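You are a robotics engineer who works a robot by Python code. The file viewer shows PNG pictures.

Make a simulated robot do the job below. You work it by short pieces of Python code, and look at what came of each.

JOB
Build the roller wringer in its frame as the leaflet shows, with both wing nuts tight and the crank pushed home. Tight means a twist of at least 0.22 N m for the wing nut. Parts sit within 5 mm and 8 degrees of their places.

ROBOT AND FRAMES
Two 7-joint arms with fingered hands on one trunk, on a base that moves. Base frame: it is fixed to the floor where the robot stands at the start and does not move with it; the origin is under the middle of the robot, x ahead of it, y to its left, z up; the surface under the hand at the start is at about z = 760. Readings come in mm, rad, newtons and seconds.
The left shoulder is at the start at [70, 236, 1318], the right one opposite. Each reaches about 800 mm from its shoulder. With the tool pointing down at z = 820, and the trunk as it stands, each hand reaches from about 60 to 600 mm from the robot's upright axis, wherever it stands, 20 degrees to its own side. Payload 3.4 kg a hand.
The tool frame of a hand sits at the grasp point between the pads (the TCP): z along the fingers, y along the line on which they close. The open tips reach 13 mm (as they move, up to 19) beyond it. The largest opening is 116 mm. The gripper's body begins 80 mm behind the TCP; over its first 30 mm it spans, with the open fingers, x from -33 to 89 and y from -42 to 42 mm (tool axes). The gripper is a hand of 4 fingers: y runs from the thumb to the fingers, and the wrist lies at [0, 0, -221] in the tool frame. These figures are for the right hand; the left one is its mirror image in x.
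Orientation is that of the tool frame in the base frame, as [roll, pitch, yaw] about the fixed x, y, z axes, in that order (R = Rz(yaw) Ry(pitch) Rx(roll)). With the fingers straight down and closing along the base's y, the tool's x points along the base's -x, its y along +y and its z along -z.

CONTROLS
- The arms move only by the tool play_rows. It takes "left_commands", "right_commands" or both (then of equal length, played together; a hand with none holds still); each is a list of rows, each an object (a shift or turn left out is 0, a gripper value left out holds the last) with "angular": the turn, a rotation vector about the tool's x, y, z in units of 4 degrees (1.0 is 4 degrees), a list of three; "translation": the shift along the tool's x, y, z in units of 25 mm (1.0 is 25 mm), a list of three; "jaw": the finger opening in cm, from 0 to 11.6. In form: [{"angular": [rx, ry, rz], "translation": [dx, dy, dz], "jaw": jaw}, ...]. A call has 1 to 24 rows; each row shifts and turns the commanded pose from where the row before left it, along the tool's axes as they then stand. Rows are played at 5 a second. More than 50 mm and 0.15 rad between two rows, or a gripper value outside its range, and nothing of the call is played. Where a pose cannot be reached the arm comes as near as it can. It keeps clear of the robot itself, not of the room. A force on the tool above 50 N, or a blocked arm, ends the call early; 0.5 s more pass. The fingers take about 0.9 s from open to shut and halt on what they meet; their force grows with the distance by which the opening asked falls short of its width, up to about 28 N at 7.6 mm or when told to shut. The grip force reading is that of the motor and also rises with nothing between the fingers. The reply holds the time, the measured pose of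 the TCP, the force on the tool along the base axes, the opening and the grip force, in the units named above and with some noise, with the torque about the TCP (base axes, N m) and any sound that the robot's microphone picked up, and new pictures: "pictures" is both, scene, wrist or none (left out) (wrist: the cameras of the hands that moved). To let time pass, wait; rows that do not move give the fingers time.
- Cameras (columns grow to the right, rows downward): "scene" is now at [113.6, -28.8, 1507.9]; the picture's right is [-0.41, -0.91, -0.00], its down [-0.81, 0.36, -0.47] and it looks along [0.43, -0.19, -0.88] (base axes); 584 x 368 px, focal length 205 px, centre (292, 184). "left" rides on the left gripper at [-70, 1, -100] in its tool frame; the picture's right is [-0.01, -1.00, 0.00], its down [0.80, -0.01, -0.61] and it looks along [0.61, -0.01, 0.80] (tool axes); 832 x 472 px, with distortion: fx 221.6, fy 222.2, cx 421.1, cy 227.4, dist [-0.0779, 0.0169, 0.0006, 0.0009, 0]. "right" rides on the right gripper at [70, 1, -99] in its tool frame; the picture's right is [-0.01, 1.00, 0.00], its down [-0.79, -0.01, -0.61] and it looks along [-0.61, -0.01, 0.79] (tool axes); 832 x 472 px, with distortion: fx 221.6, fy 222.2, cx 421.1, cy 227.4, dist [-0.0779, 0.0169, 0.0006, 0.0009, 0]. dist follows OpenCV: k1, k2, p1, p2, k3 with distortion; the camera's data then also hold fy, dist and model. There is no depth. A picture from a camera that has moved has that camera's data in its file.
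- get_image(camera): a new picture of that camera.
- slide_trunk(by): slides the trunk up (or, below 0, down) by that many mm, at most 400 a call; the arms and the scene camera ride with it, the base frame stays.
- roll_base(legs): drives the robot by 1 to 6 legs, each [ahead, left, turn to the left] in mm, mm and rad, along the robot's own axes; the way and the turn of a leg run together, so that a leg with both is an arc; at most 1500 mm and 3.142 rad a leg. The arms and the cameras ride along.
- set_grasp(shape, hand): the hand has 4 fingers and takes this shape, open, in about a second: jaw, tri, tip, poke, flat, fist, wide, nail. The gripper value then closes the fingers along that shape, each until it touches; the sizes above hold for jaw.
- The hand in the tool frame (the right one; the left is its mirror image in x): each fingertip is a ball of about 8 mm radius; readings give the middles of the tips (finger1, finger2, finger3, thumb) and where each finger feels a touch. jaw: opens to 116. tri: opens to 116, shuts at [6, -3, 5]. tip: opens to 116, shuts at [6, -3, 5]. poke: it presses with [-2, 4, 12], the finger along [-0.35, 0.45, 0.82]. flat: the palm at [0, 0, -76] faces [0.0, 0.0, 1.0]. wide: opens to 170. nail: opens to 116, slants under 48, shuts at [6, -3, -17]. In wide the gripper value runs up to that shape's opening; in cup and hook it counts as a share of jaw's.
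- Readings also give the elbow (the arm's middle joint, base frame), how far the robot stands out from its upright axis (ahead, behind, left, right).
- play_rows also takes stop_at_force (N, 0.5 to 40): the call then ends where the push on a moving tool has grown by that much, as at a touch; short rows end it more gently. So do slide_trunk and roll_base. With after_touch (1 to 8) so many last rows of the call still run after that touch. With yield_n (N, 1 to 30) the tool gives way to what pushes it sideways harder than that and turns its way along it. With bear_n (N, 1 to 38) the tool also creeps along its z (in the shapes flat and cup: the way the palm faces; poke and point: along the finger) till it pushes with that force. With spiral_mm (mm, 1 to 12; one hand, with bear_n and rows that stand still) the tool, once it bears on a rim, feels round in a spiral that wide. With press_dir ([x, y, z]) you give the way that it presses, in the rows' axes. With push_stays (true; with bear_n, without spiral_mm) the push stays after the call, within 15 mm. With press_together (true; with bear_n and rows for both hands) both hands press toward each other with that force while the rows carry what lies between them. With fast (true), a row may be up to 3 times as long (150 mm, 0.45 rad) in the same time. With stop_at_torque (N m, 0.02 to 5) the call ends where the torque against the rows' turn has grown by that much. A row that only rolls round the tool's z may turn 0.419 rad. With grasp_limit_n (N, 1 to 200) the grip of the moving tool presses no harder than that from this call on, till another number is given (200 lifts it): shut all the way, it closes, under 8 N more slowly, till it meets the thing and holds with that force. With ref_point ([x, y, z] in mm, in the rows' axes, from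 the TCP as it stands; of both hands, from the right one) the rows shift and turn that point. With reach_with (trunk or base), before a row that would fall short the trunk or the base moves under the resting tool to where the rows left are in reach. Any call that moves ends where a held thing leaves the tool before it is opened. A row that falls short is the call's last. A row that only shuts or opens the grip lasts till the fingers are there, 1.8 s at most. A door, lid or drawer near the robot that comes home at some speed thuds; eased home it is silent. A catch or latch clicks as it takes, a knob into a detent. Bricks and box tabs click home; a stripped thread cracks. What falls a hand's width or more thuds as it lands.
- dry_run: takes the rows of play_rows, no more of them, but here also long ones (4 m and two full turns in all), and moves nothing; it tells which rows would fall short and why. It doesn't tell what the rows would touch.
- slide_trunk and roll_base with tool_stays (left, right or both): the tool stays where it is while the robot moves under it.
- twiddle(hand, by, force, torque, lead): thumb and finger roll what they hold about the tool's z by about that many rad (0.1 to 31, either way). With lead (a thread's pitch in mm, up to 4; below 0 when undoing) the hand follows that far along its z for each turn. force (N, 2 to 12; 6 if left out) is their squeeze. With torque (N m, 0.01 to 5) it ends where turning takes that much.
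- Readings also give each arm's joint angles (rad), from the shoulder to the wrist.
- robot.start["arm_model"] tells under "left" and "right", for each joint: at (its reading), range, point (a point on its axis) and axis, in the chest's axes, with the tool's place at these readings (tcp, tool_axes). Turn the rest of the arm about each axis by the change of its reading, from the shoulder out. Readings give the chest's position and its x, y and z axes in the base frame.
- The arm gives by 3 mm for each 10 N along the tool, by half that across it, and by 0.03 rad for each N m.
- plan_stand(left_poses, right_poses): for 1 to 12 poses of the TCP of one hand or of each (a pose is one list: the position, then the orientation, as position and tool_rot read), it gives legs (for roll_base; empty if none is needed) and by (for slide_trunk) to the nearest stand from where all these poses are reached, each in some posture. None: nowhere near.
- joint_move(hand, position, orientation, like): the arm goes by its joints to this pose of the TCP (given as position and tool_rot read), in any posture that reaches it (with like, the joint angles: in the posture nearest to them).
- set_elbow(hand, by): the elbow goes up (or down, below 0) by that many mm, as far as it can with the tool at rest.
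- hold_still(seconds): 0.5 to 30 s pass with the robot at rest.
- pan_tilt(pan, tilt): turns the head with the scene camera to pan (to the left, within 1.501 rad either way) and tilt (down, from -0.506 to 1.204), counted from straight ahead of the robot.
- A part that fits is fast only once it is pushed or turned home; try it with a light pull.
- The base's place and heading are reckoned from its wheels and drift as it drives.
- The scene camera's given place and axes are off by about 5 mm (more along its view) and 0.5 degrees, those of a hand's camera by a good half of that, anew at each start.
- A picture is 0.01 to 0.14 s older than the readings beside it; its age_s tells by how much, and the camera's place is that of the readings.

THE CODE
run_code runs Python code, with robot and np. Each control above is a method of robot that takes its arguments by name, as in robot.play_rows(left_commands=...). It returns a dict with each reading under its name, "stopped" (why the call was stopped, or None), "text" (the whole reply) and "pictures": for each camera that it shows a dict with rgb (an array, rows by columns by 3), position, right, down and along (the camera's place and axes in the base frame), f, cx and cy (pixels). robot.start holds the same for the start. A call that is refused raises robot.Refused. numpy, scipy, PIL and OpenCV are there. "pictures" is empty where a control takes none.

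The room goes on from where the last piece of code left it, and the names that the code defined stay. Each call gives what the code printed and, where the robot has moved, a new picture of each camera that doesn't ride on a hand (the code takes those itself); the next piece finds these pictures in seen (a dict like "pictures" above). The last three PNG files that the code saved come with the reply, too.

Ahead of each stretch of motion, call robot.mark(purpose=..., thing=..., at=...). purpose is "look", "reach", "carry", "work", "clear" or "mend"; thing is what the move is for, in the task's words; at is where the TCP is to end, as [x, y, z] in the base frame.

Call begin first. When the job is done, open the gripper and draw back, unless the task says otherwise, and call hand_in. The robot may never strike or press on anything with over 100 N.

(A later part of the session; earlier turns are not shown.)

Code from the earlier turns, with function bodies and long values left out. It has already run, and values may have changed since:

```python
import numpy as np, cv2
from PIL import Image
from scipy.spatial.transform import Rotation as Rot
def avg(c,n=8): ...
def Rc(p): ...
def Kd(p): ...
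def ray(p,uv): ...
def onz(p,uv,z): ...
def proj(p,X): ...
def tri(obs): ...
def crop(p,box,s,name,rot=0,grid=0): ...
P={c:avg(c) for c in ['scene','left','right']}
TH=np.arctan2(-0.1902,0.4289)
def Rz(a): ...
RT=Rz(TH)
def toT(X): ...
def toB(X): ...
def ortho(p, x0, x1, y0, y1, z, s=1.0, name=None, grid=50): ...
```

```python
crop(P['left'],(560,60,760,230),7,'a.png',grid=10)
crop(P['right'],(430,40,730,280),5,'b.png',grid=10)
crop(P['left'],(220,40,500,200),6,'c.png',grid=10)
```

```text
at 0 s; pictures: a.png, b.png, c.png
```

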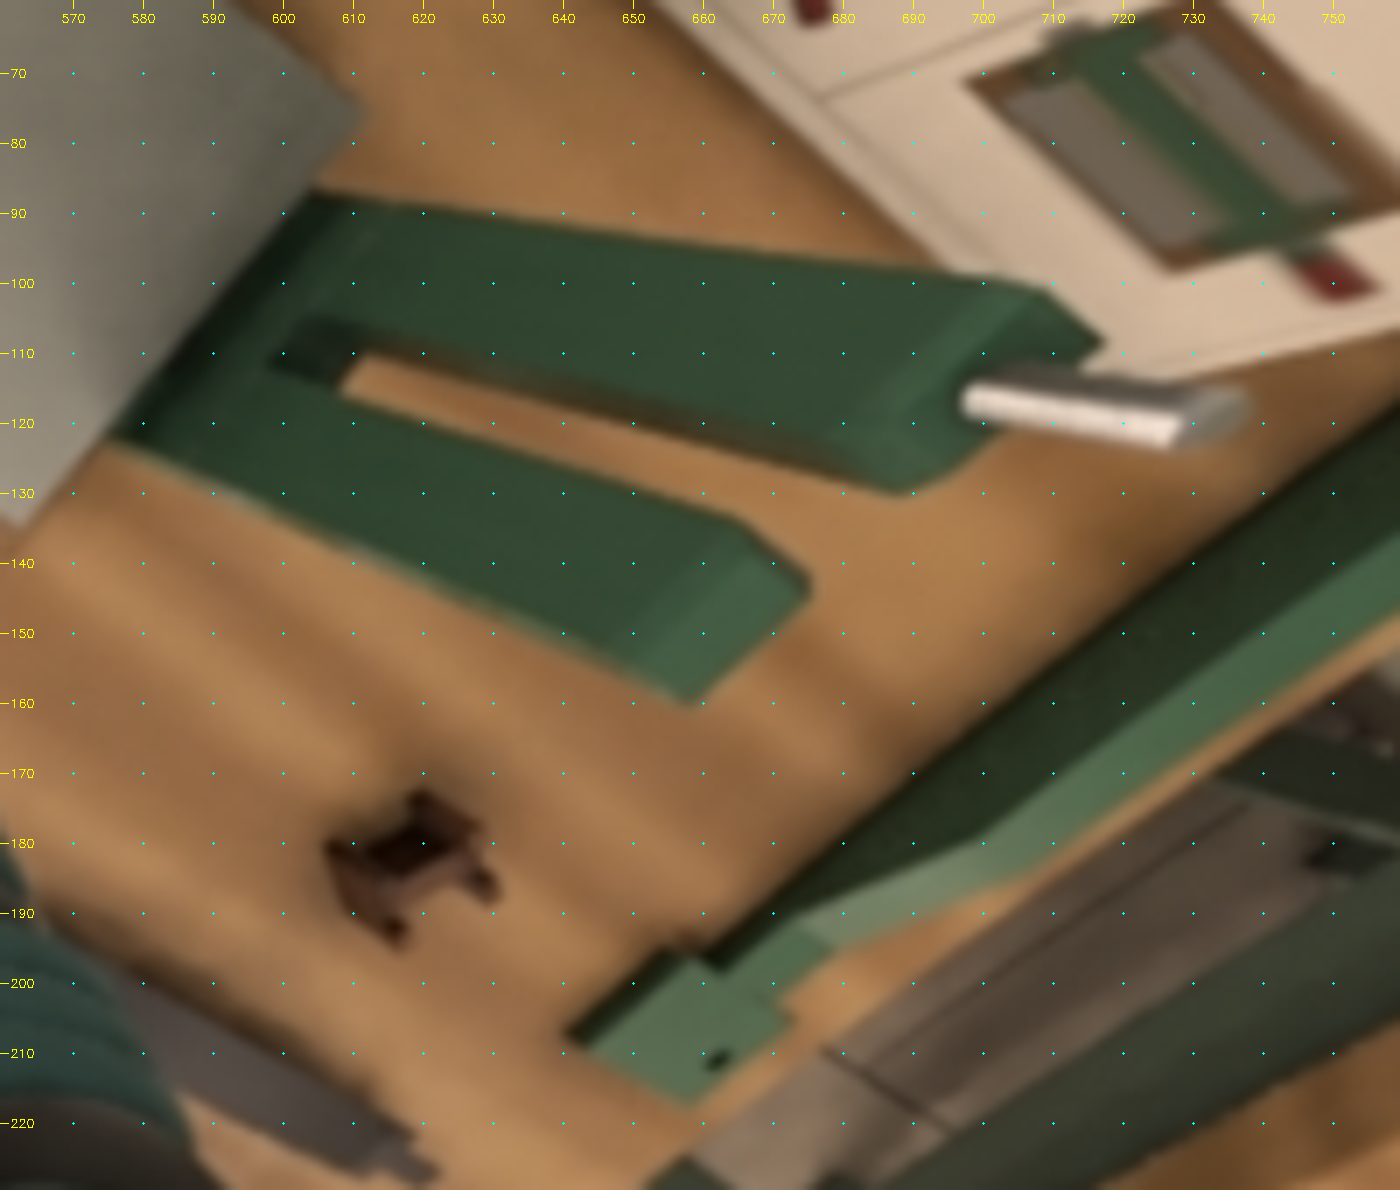

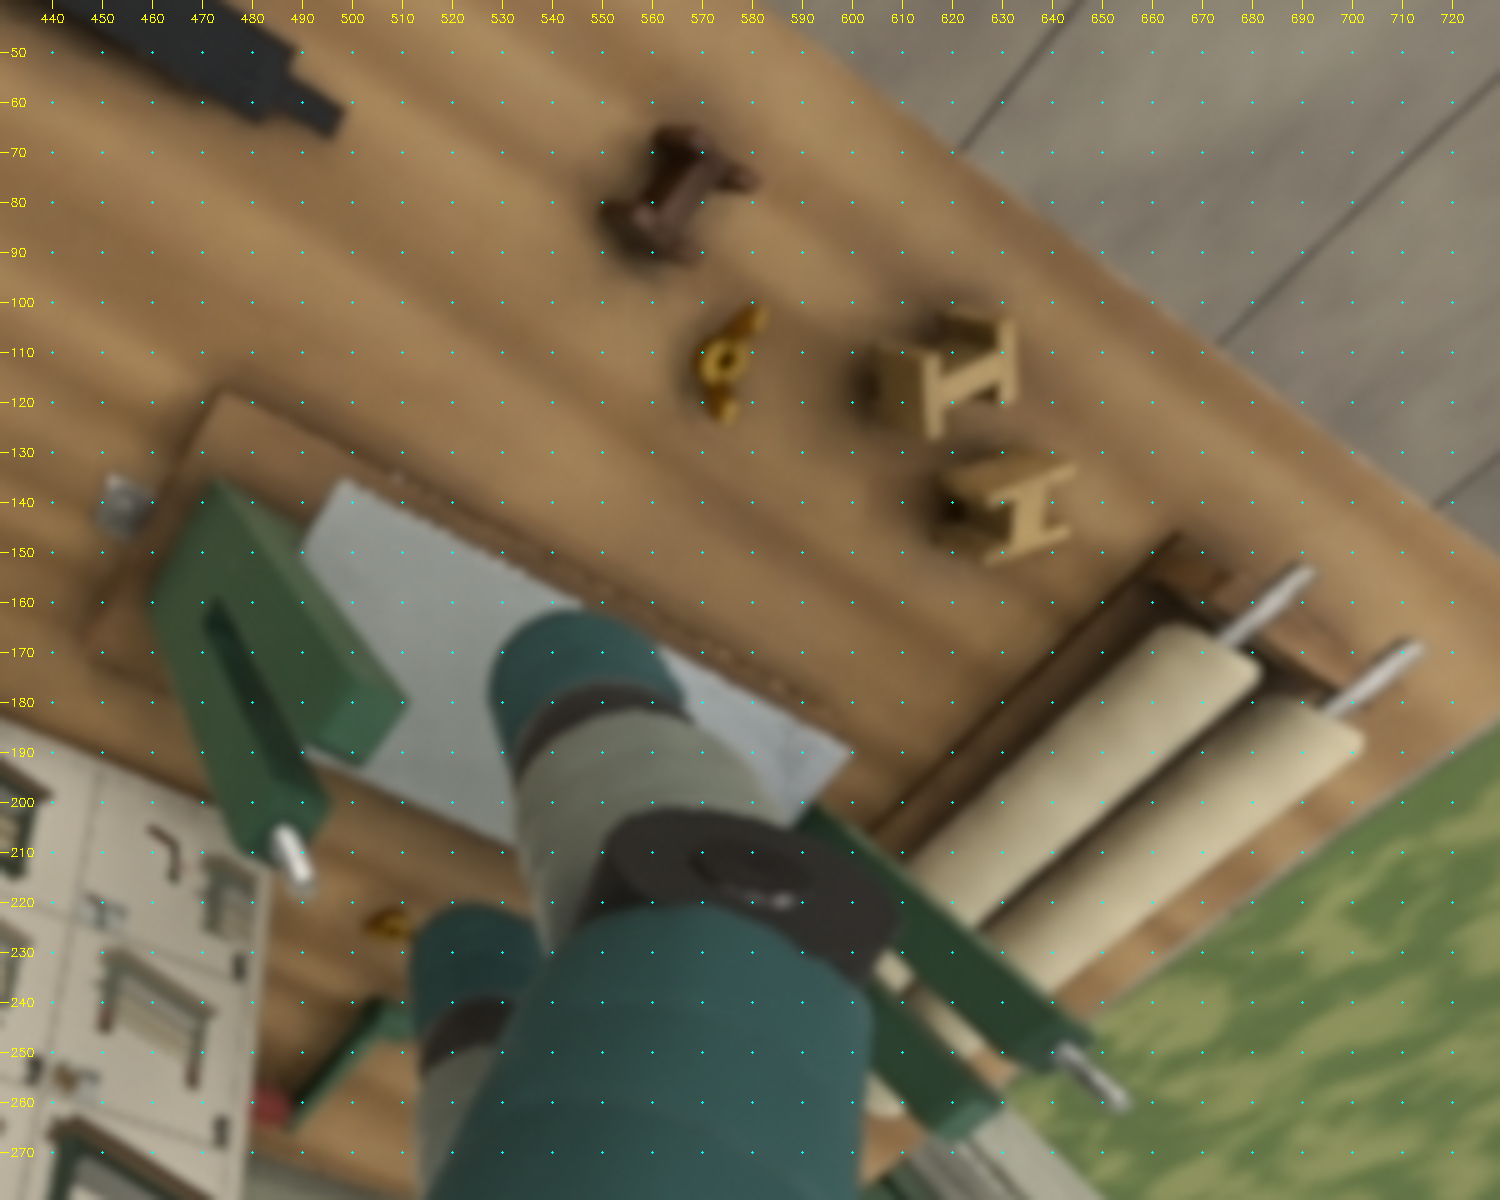

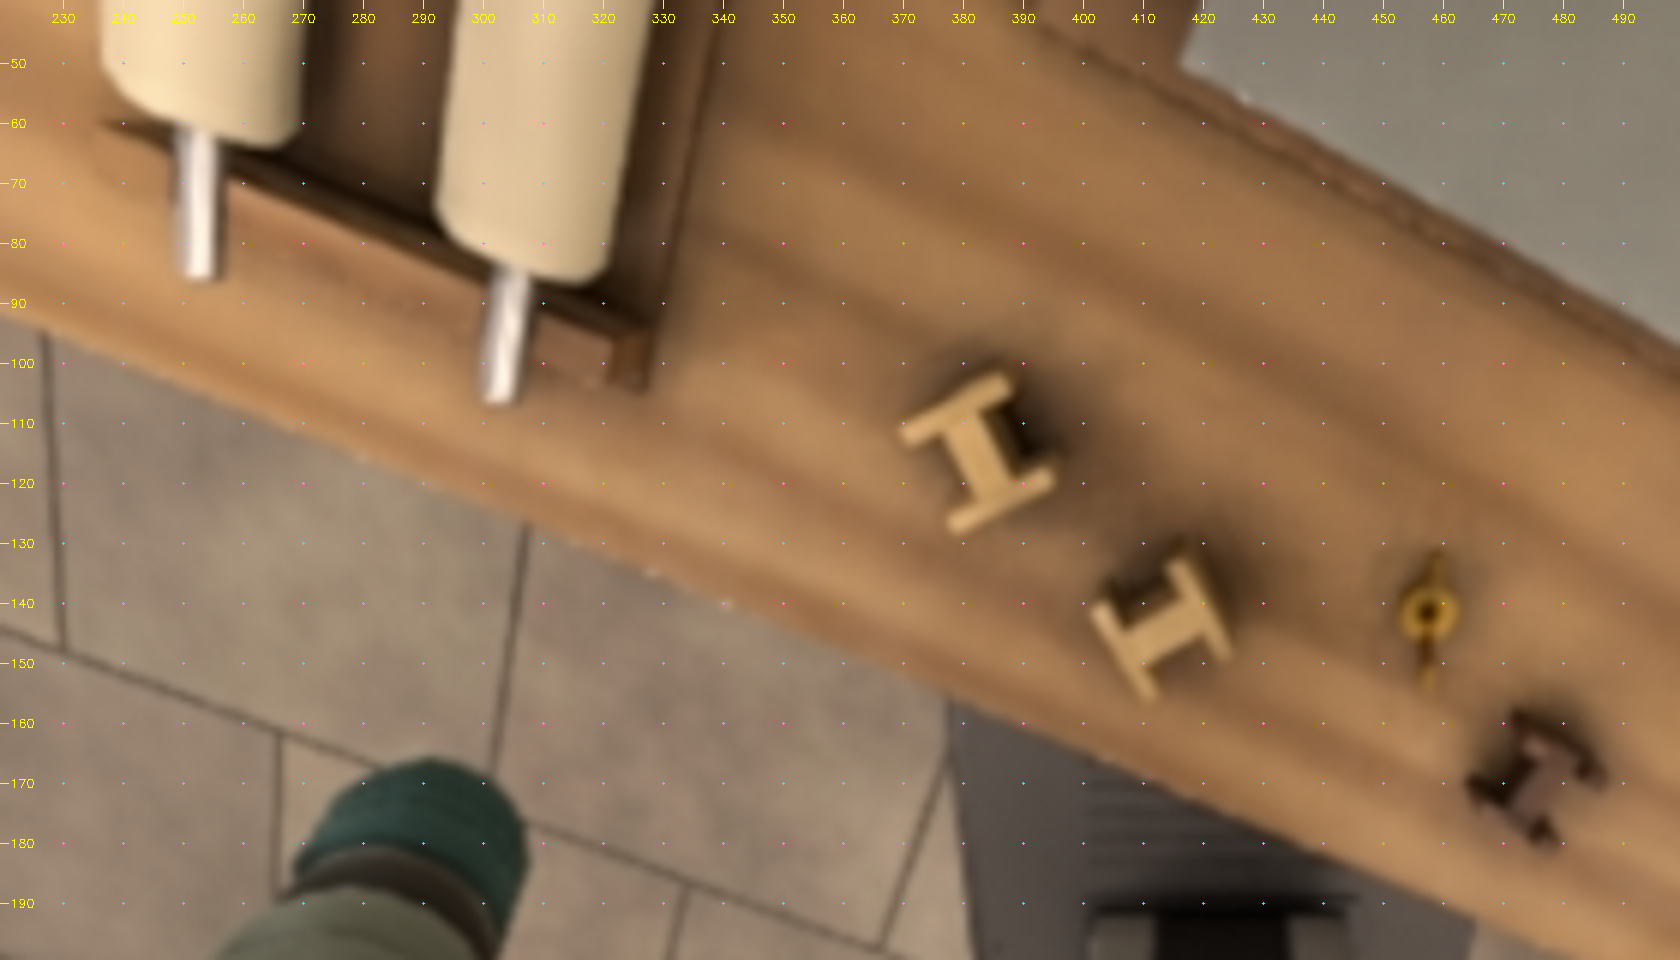

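```python
S,L,R=P['scene'],P['left'],P['right']
def tt(name,obs):
    X,e=tri(obs); print(name,toT(X).round(1),e); return toT(X)
tt('R stud top',[(L,(733,119)),(R,(490.5,217)),(S,(327.5,139))])
tt('R stud base',[(L,(699,116)),(R,(486,206)),(S,(326,145.5))])
tt('L stud top',[(R,(654,260)),(S,(217.5,151))])
tt('L stud base',[(R,(642,249.5)),(S,(220.5,157))])
tt('R front post top outer front corner',[(L,(658,160.5)),(R,(503,176.5))])
tt('R front post foot',[(R,(473,136)),(S,(323,190))])
tt('tray FR corner',[(L,(562,135)),(R,(498.5,135.5)),(S,(316.5,190))])
tt('tray FL corner',[(L,(416,51)),(R,(600,190)),(S,(237,190.5))])
tt('tray BR corner',[(L,(612,76)),(S,(314,165))])
tt('light1 top',[(L,(382.5,115.3)),(R,(635.5,142))])
tt('light2 top',[(L,(413,144)),(R,(624,114.5))])
tt('nut1 top',[(L,(457.5,141.5)),(R,(574.5,111.5))])
tt('dark1 top',[(L,(476.5,169.5)),(R,(566,78.5))])
tt('roller A (right) shaft end',[(L,(302.5,106)),(R,(691,154))])
tt('roller B (left) shaft end',[(L,(252.5,85.5)),(R,(713,168.5))])
for k in ['left','right']:
    print(k,toT(robot.start[k+'_position']))
print(toT([70,236,0]),toT([70,-236,0]))
```

```text
R stud top [ 528.1  -88.5 1018.1] [array([1.3, 0.4]), array([-0.5,  1.7]), array([-0.2,  1. ])]
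R stud base [526.8 -88.5 989. ] [array([1.1, 0. ]), array([-0.2,  1.4]), array([-0. ,  0.9])]
L stud top [ 481.2  237.6 1023. ] [array([-0. ,  0.8]), array([0.2, 0.5])]
L stud base [481.  237.8 994.4] [array([-0. ,  0.4]), array([0.1, 0.2])]
R front post top outer front corner [473.3 -95.  989.8] [array([-0.7,  0.5]), array([-0.3,  0.5])]
R front post foot [ 471.1 -101.4  789.4] [array([-0. , -0.3]), array([-0.1, -0.1])]
tray FR corner [446.4 -68.6 832.1] [array([0.8, 0.9]), array([-0.8,  1.4]), array([-0.5,  0.8])]
tray FL corner [445.1 223.3 833.6] [array([1. , 1.1]), array([-0.6,  0.9]), array([-0.5,  0.5])]
tray BR corner [551.3 -65.2 843.5] [array([ 0.3, -0.1]), array([-0. ,  0.1])]
light1 top [326.3 244.6 789.3] [array([-0.7,  1.5]), array([-1.4,  1. ])]
light2 top [298.8 170.  787.1] [array([-0.8,  1.6]), array([-1.7,  1.4])]
nut1 top [337.7  83.4 762.5] [array([-0.5,  0.9]), array([-0.8,  0.8])]
dark1 top [301.9  15.8 771.6] [array([-0.8,  1.4]), array([-1.5,  1.7])]
roller A (right) shaft end [286.5 386.4 797.4] [array([-0.3,  0.8]), array([-0.9,  0.5])]
roller B (left) shaft end [285.2 477.5 796.6] [array([-0.4,  1.1]), array([-1.3,  0.6])]
left [ 369.47154095  181.67671956 1145.1       ]
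right [ 461.84660891 -227.17774944 1181.5       ]
[-31.68113195 244.11535363   0.        ] [ 159.66146384 -187.36119386    0.        ]
at 0 s; pictures: none, as the robot has not moved
```

```python
from scipy.optimize import least_squares
AM=robot.start['arm_model']
def fk(h,q,links=False):
    m=AM[h]; Rm=np.eye(3); t=np.zeros(3); pts=[]
    for i in range(7):
        a=np.array(m['axis'][i]); a=a/np.linalg.norm(a); p=np.array(m['point'][i])
        pts.append(Rm@p+t)
        Ri=Rot.from_rotvec(a*(q[i]-m['at'][i])).as_matrix()
        t=t+Rm@(p-Ri@p); Rm=Rm@Ri
    pos=Rm@np.array(m['tcp'])+t; Ro=Rm@np.array(m['tool_axes']).T
    return (pos,Ro,np.array(pts)) if links else (pos,Ro)
for h in ['left','right']:
    print(fk(h,robot.start[h+'_joint angles'],True))
# slot bottom
def onYT(p,uv,y):
    v=toT(ray(p,uv)); o=toT(p['position']); return o+v*(y-o[1])/v[1]
def onXT(p,uv,x):
    v=toT(ray(p,uv)); o=toT(p['position']); return o+v*(x-o[0])/v[0]
def onZT(p,uv,z): return toT(onz(p,uv,z))
for uv in [(597.5,111.5),(603.5,104.5),(608,115.5),(612,110),(575,122),(603,87),(665,134),(649,155),(697,99)]:
    print(uv,onYT(L,uv,-77).round(1),onYT(L,uv,-101).round(1))
for uv in [(473,159.5),(470,164),(459,160)]:
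    print(uv,onYT(R,uv,-101).round(1))
for uv in [(424,190),(380,165),(400,212),(462,195)]:
    print(uv,[onz(L,uv,z).round() for z in (150,250,350)])
```

```text
(array([ 406.50957157,   19.76048301, -171.91176604]), array([[-1.00000054e+00,  1.06732437e-04,  4.58378060e-03],
       [ 1.13926836e-04,  1.00000051e+00,  4.41640730e-04],
       [-4.58361796e-03,  4.41659729e-04, -1.00000105e+00]]), array([[ 6.72000000e+01,  1.70900000e+02,  0.00000000e+00],
       [ 6.72000012e+01,  2.37800000e+02, -9.99999999e-02],
       [ 1.43676207e+02,  2.66864449e+02, -5.99132769e+00],
       [ 3.32541971e+02,  3.08818800e+02, -1.39916863e+01],
       [ 3.75201950e+02,  2.19131706e+02,  5.73751130e+00],
       [ 4.05535276e+02,  1.97192032e+01,  4.94885480e+01],
       [ 4.05728911e+02,  1.97039541e+01, -5.51156360e+00]]))
(array([ 324.1671073 , -392.26990225, -135.20286519]), array([[-1.00000398e+00,  2.22921011e-04,  9.93710061e-04],
       [ 2.27340459e-04,  1.00000110e+00, -8.19240019e-05],
       [-9.93727545e-04, -8.17021539e-05, -1.00000513e+00]]), array([[ 6.72000000e+01, -1.67500000e+02,  4.00000000e-01],
       [ 6.72000082e+01, -2.34400000e+02,  4.99999997e-01],
       [ 4.87492571e+01, -3.05034249e+02,  3.79597462e+01],
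       [ 3.36683012e+01, -4.75515444e+02,  1.28426795e+02],
       [ 1.34248780e+02, -4.64708972e+02,  1.23362461e+02],
       [ 3.23911587e+02, -3.92283925e+02,  8.62982962e+01],
       [ 3.23901166e+02, -3.92205990e+02,  3.12982615e+01]]))
(597.5, 111.5) [501.7 -77.  855.7] [ 507.4 -101.   823.3]
(603.5, 104.5) [513.6 -77.  856.4] [ 520.3 -101.   824.1]
(608, 115.5) [500.5 -77.  882.7] [ 506.2 -101.   852.6]
(612, 110) [509.1 -77.  881.6] [ 515.5 -101.   851.3]
(575, 122) [475.6 -77.  823.5] [ 479.1 -101.   788.4]
(603, 87) [538.5 -77.  825.2] [ 547.3 -101.   790.3]
(665, 134) [499.  -77.  984.4] [ 504.6 -101.   962.7]
(649, 155) [473.2 -77.  990.3] [ 476.6 -101.   969.2]
(697, 99) [538.4 -77.  979.5] [ 547.2 -101.   957.4]
(473, 159.5) [ 499.  -101.   863.4]
(470, 164) [ 509.8 -101.   861.6]
(459, 160) [ 532.3 -101.   784.2]
(424, 190) [array([-94.,  -4., 150.]), array([-41.,  -2., 250.]), array([ 11.,  -0., 350.])]
(380, 165) [array([ 49., 225., 150.]), array([ 88., 206., 250.]), array([128., 187., 350.])]
(400, 212) [array([-240.,  135.,  150.]), array([-174.,  124.,  250.]), array([-108.,  114.,  350.])]
(462, 195) [array([-123., -218.,  150.]), array([ -68., -196.,  250.]), array([ -12., -175.,  350.])]
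at 0 s; pictures: none, as the robot has not moved
```

```python
robot.mark(purpose="reach",thing="wringer frame and its parts",at=[float(v) for v in toB([410,-335,1181])])
r=robot.roll_base(legs=[[91,44,-0.418]])
print(r['text'])
r=robot.pan_tilt(pan=0.0,tilt=1.08)
print(r['text'])
P1={c:avg(c) for c in ['scene','left','right']}
for c,n in zip(['scene','left','right'],'abc'):
    print(c,toT(P1[c]['position']))
    ortho(P1[c],200,900,-650,650,760,1.3,n+'.png')
```

```text
time: 1.8
left_position: [476.9, -129.2, 1145.4]
left_tool_rot: [3.137, 0.002, 2.725]
left_force: [-0.5, 0.5, -0.9]
left_moment: [0.01, 0.01, -0.01]
left_opening: 115.7
left_grasp_force: 0.1
left_shape: jaw
left_fingertips: [[-18.9, 66.2, 5.2], [19.3, 65.9, 4.7], [19.2, -66.0, 6.0], [-19.9, -65.9, 5.5]]
left_joint angles: [1.492, 0.361, -1.34, 1.796, -1.6, 1.785, -0.148]
left_elbow: [528.5, 165.0, 1304.4]
right_position: [236.3, -472.7, 1182.6]
right_tool_rot: [3.14, 0.0, 2.724]
right_force: [0.4, 1.1, -1.2]
right_moment: [0.01, 0.0, 0.0]
right_opening: 116.1
right_grasp_force: 0.0
right_shape: jaw
right_fingertips: [[18.4, 66.4, 5.0], [-18.7, 66.6, 4.9], [-19.0, -65.9, 5.2], [18.7, -65.9, 4.9]]
right_joint angles: [0.461, 2.105, -0.398, 2.203, -1.114, 1.389, 1.934]
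right_elbow: [-64.7, -429.0, 1447.3]
trunk travel left (down, up): [-825.0, 115.0]
robot x, y, heading: [93.3, 22.4, -0.419]
stands out: [504.0, 263.0, 365.0, 552.0]
chest position: [97.2, 19.3, 1318.1]
chest axes: [[0.9142, -0.4054, -0.0007], [0.4054, 0.9142, 0.0013], [0.0001, -0.0015, 1.0]]
head pan, tilt: [-0.417, 1.08]
time: 3.1
left_position: [479.1, -128.7, 1144.6]
left_tool_rot: [3.139, 0.0, 2.725]
left_force: [0.1, -0.8, 0.5]
left_moment: [0.0, 0.03, 0.02]
left_opening: 115.7
left_grasp_force: 0.1
left_shape: jaw
left_fingertips: [[-18.9, 66.2, 5.2], [19.3, 65.9, 4.7], [19.2, -66.0, 6.0], [-19.9, -65.9, 5.5]]
left_joint angles: [1.492, 0.361, -1.342, 1.794, -1.6, 1.784, -0.15]
left_elbow: [528.5, 165.0, 1304.4]
right_position: [237.3, -473.1, 1181.4]
right_tool_rot: [3.14, -0.002, 2.724]
right_force: [-0.1, 0.2, 0.0]
right_moment: [0.0, -0.02, 0.0]
right_opening: 116.1
right_grasp_force: 0.0
right_shape: jaw
right_fingertips: [[18.4, 66.4, 5.0], [-18.7, 66.6, 4.9], [-19.0, -65.9, 5.2], [18.7, -65.9, 4.9]]
right_joint angles: [0.457, 2.103, -0.394, 2.201, -1.115, 1.389, 1.936]
right_elbow: [-65.5, -428.2, 1447.3]
trunk travel left (down, up): [-825.0, 115.0]
robot x, y, heading: [93.3, 22.4, -0.419]
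stands out: [506.0, 263.0, 365.0, 553.0]
chest position: [98.5, 19.0, 1317.3]
chest axes: [[0.9143, -0.4051, -0.002], [0.4051, 0.9143, 0.0013], [0.0013, -0.002, 1.0]]
head pan, tilt: [0.0, 1.08]
scene [ 198.82215378   58.08692767 1507.9       ]
left [ 559.90497892   76.87850534 1244.5       ]
right [ 339.3384241  -334.01329903 1282.        ]
at 3 s; pictures: scene, a.png, b.png, c.png
```

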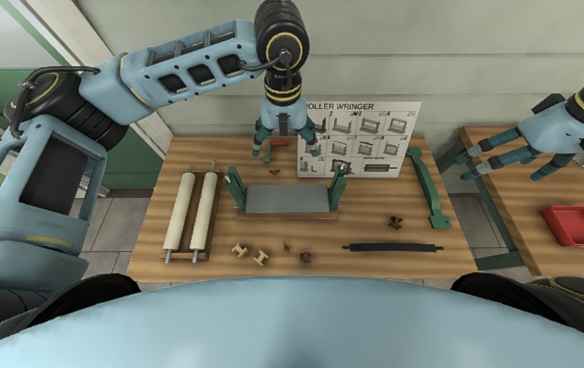

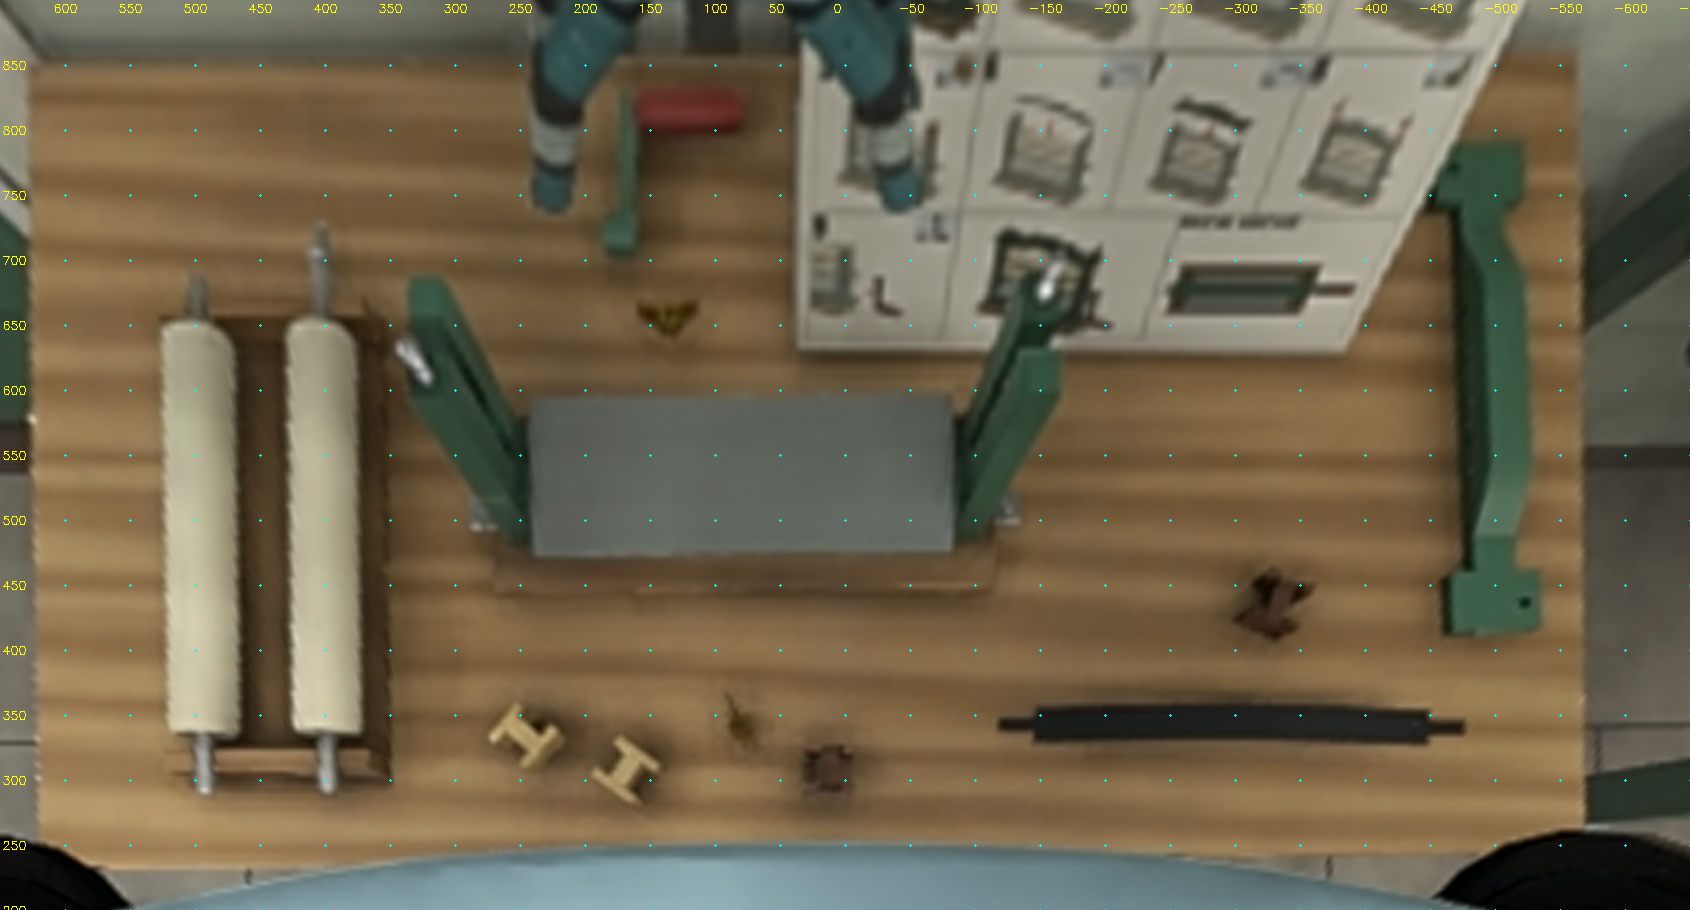

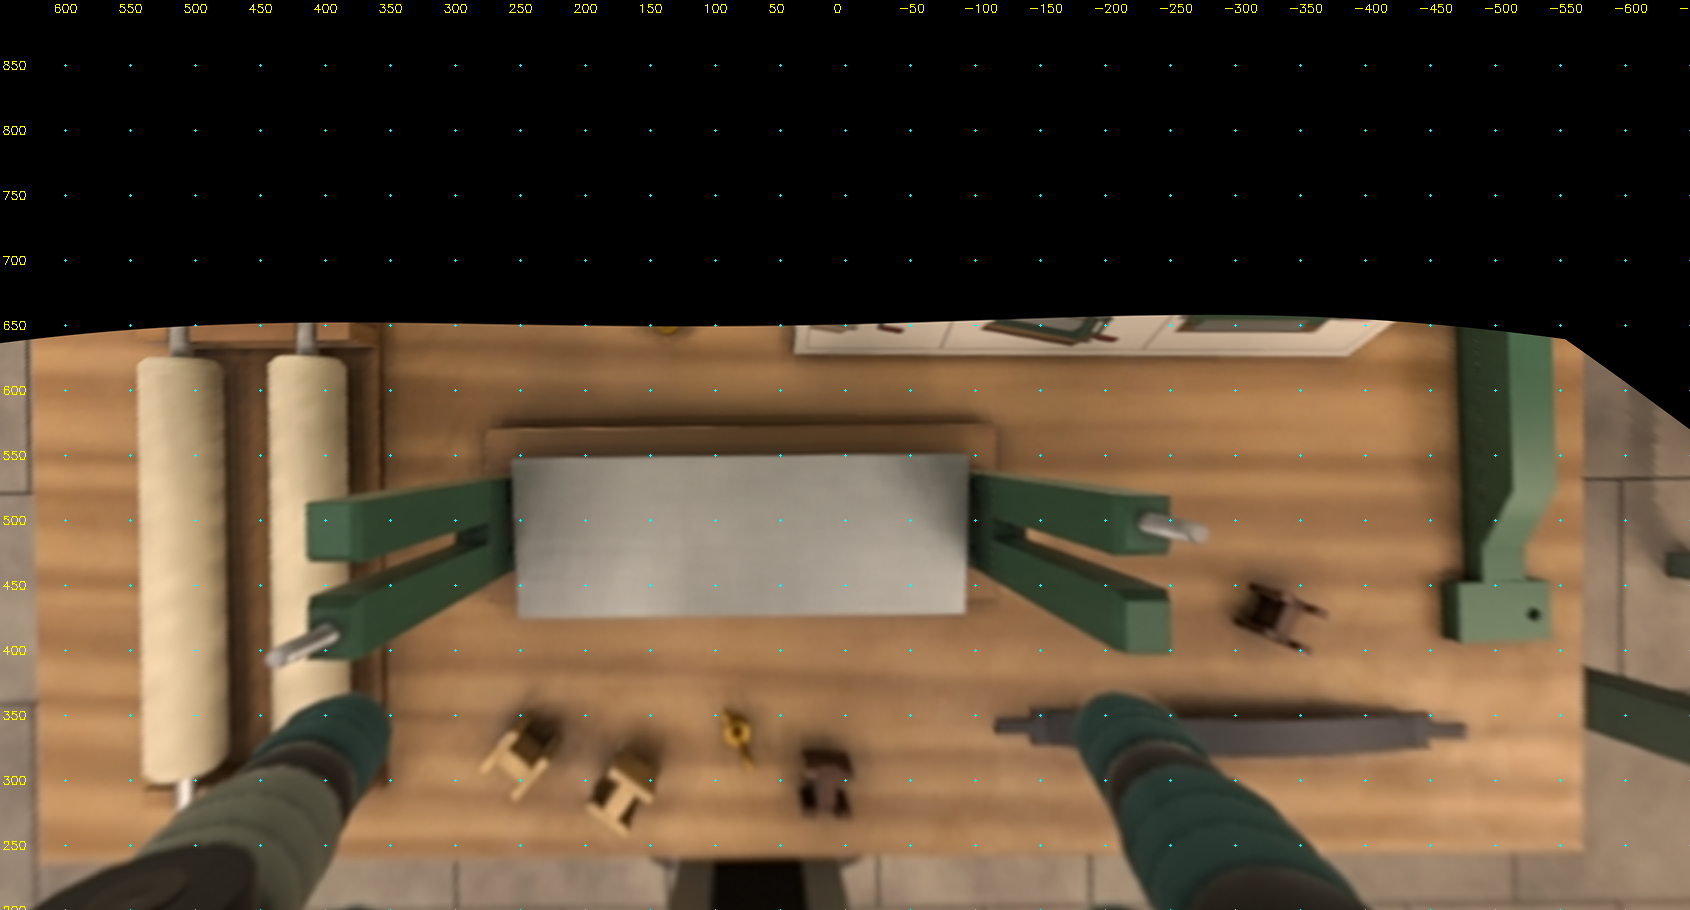

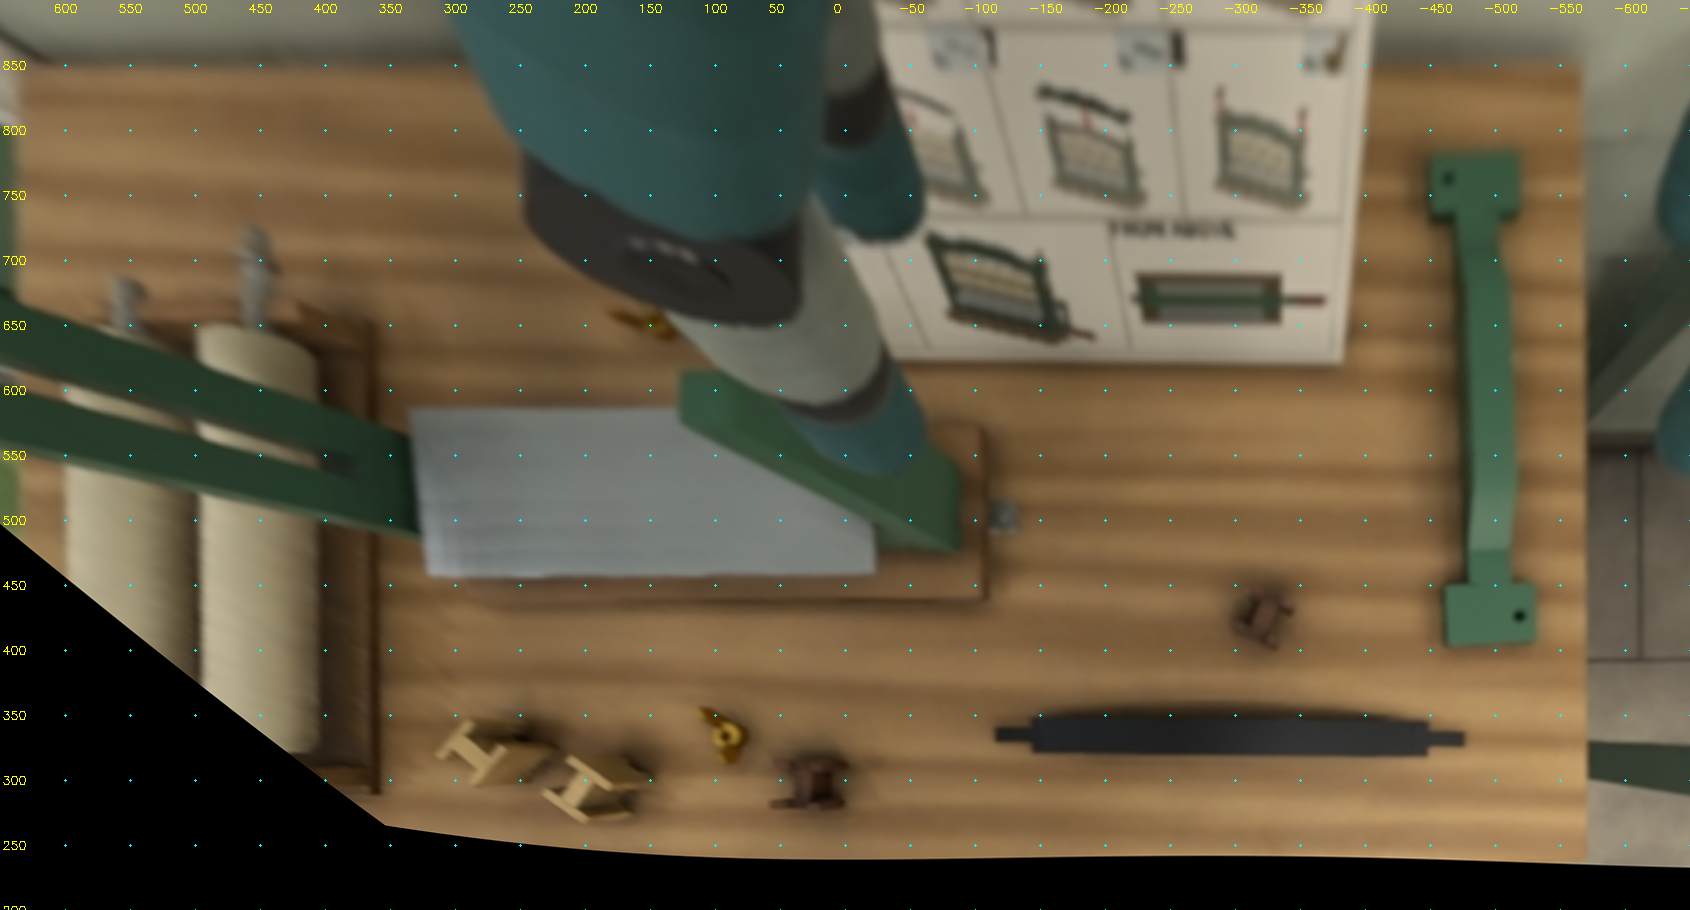

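```python
def avg(c,n=8):
    ps=[robot.get_image(camera=c)['pictures'][c] for i in range(n)]
    p=dict(ps[-1]); p['f32']=np.mean([q['rgb'].astype(np.float32) for q in ps],0)
    p['rgb']=np.clip(p['f32']+.5,0,255).astype(np.uint8)
    for k in ['position','right','down','along']:
        p[k+'_sd']=np.std([q[k] for q in ps],0); p[k]=np.mean([q[k] for q in ps],0)
    return p
robot.mark(purpose="reach",thing="dark bearing block",at=[float(v) for v in toB([428,-328,775])])
r=robot.set_grasp(shape='tip',hand='right')
print(r['text'])
a=avg('right'); print(a['position_sd'],a['along_sd'])
print(robot.get_image(camera='right').keys())
crop(a,(0,0,832,472),2,'a.png')
s=avg('scene'); crop(s,(424,70,584,210),7,'b.png')
crop(P1['left'],(230,20,620,200),4,'c.png',grid=20)
```

```text
time: 4.0
left_position: [479.3, -128.8, 1144.5]
left_tool_rot: [3.139, 0.0, 2.725]
left_force: [-0.6, 0.0, -0.4]
left_moment: [-0.02, 0.04, -0.01]
left_opening: 115.7
left_grasp_force: 0.0
left_shape: jaw
left_fingertips: [[-18.9, 66.2, 5.2], [19.3, 65.9, 4.7], [19.2, -66.0, 6.0], [-19.9, -65.9, 5.5]]
left_joint angles: [1.492, 0.361, -1.342, 1.792, -1.6, 1.784, -0.152]
left_elbow: [528.5, 165.0, 1304.4]
right_position: [237.5, -473.2, 1181.4]
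right_tool_rot: [3.14, -0.002, 2.724]
right_force: [-0.9, 0.0, -0.8]
right_moment: [0.0, 0.0, -0.01]
right_opening: 116.1
right_grasp_force: 0.0
right_shape: tip
right_fingertips: [[18.4, 66.4, 5.0], [-18.7, 66.6, 4.9], [-19.0, -65.9, 5.2], [18.7, -65.9, 4.9]]
right_joint angles: [0.457, 2.103, -0.394, 2.201, -1.115, 1.389, 1.936]
right_elbow: [-65.5, -428.2, 1447.3]
trunk travel left (down, up): [-825.0, 115.0]
robot x, y, heading: [93.3, 22.4, -0.419]
stands out: [507.0, 263.0, 365.0, 553.0]
chest position: [98.7, 18.9, 1317.3]
chest axes: [[0.9143, -0.4051, -0.0021], [0.4051, 0.9143, 0.0012], [0.0014, -0.002, 1.0]]
head pan, tilt: [0.0, 1.08]
[0. 0. 0.] [1.11022302e-16 0.00000000e+00 0.00000000e+00]
dict_keys(['stopped', 'text', 'taken', 'pictures'])
at 4 s; pictures: scene, a.png, b.png, c.png
```

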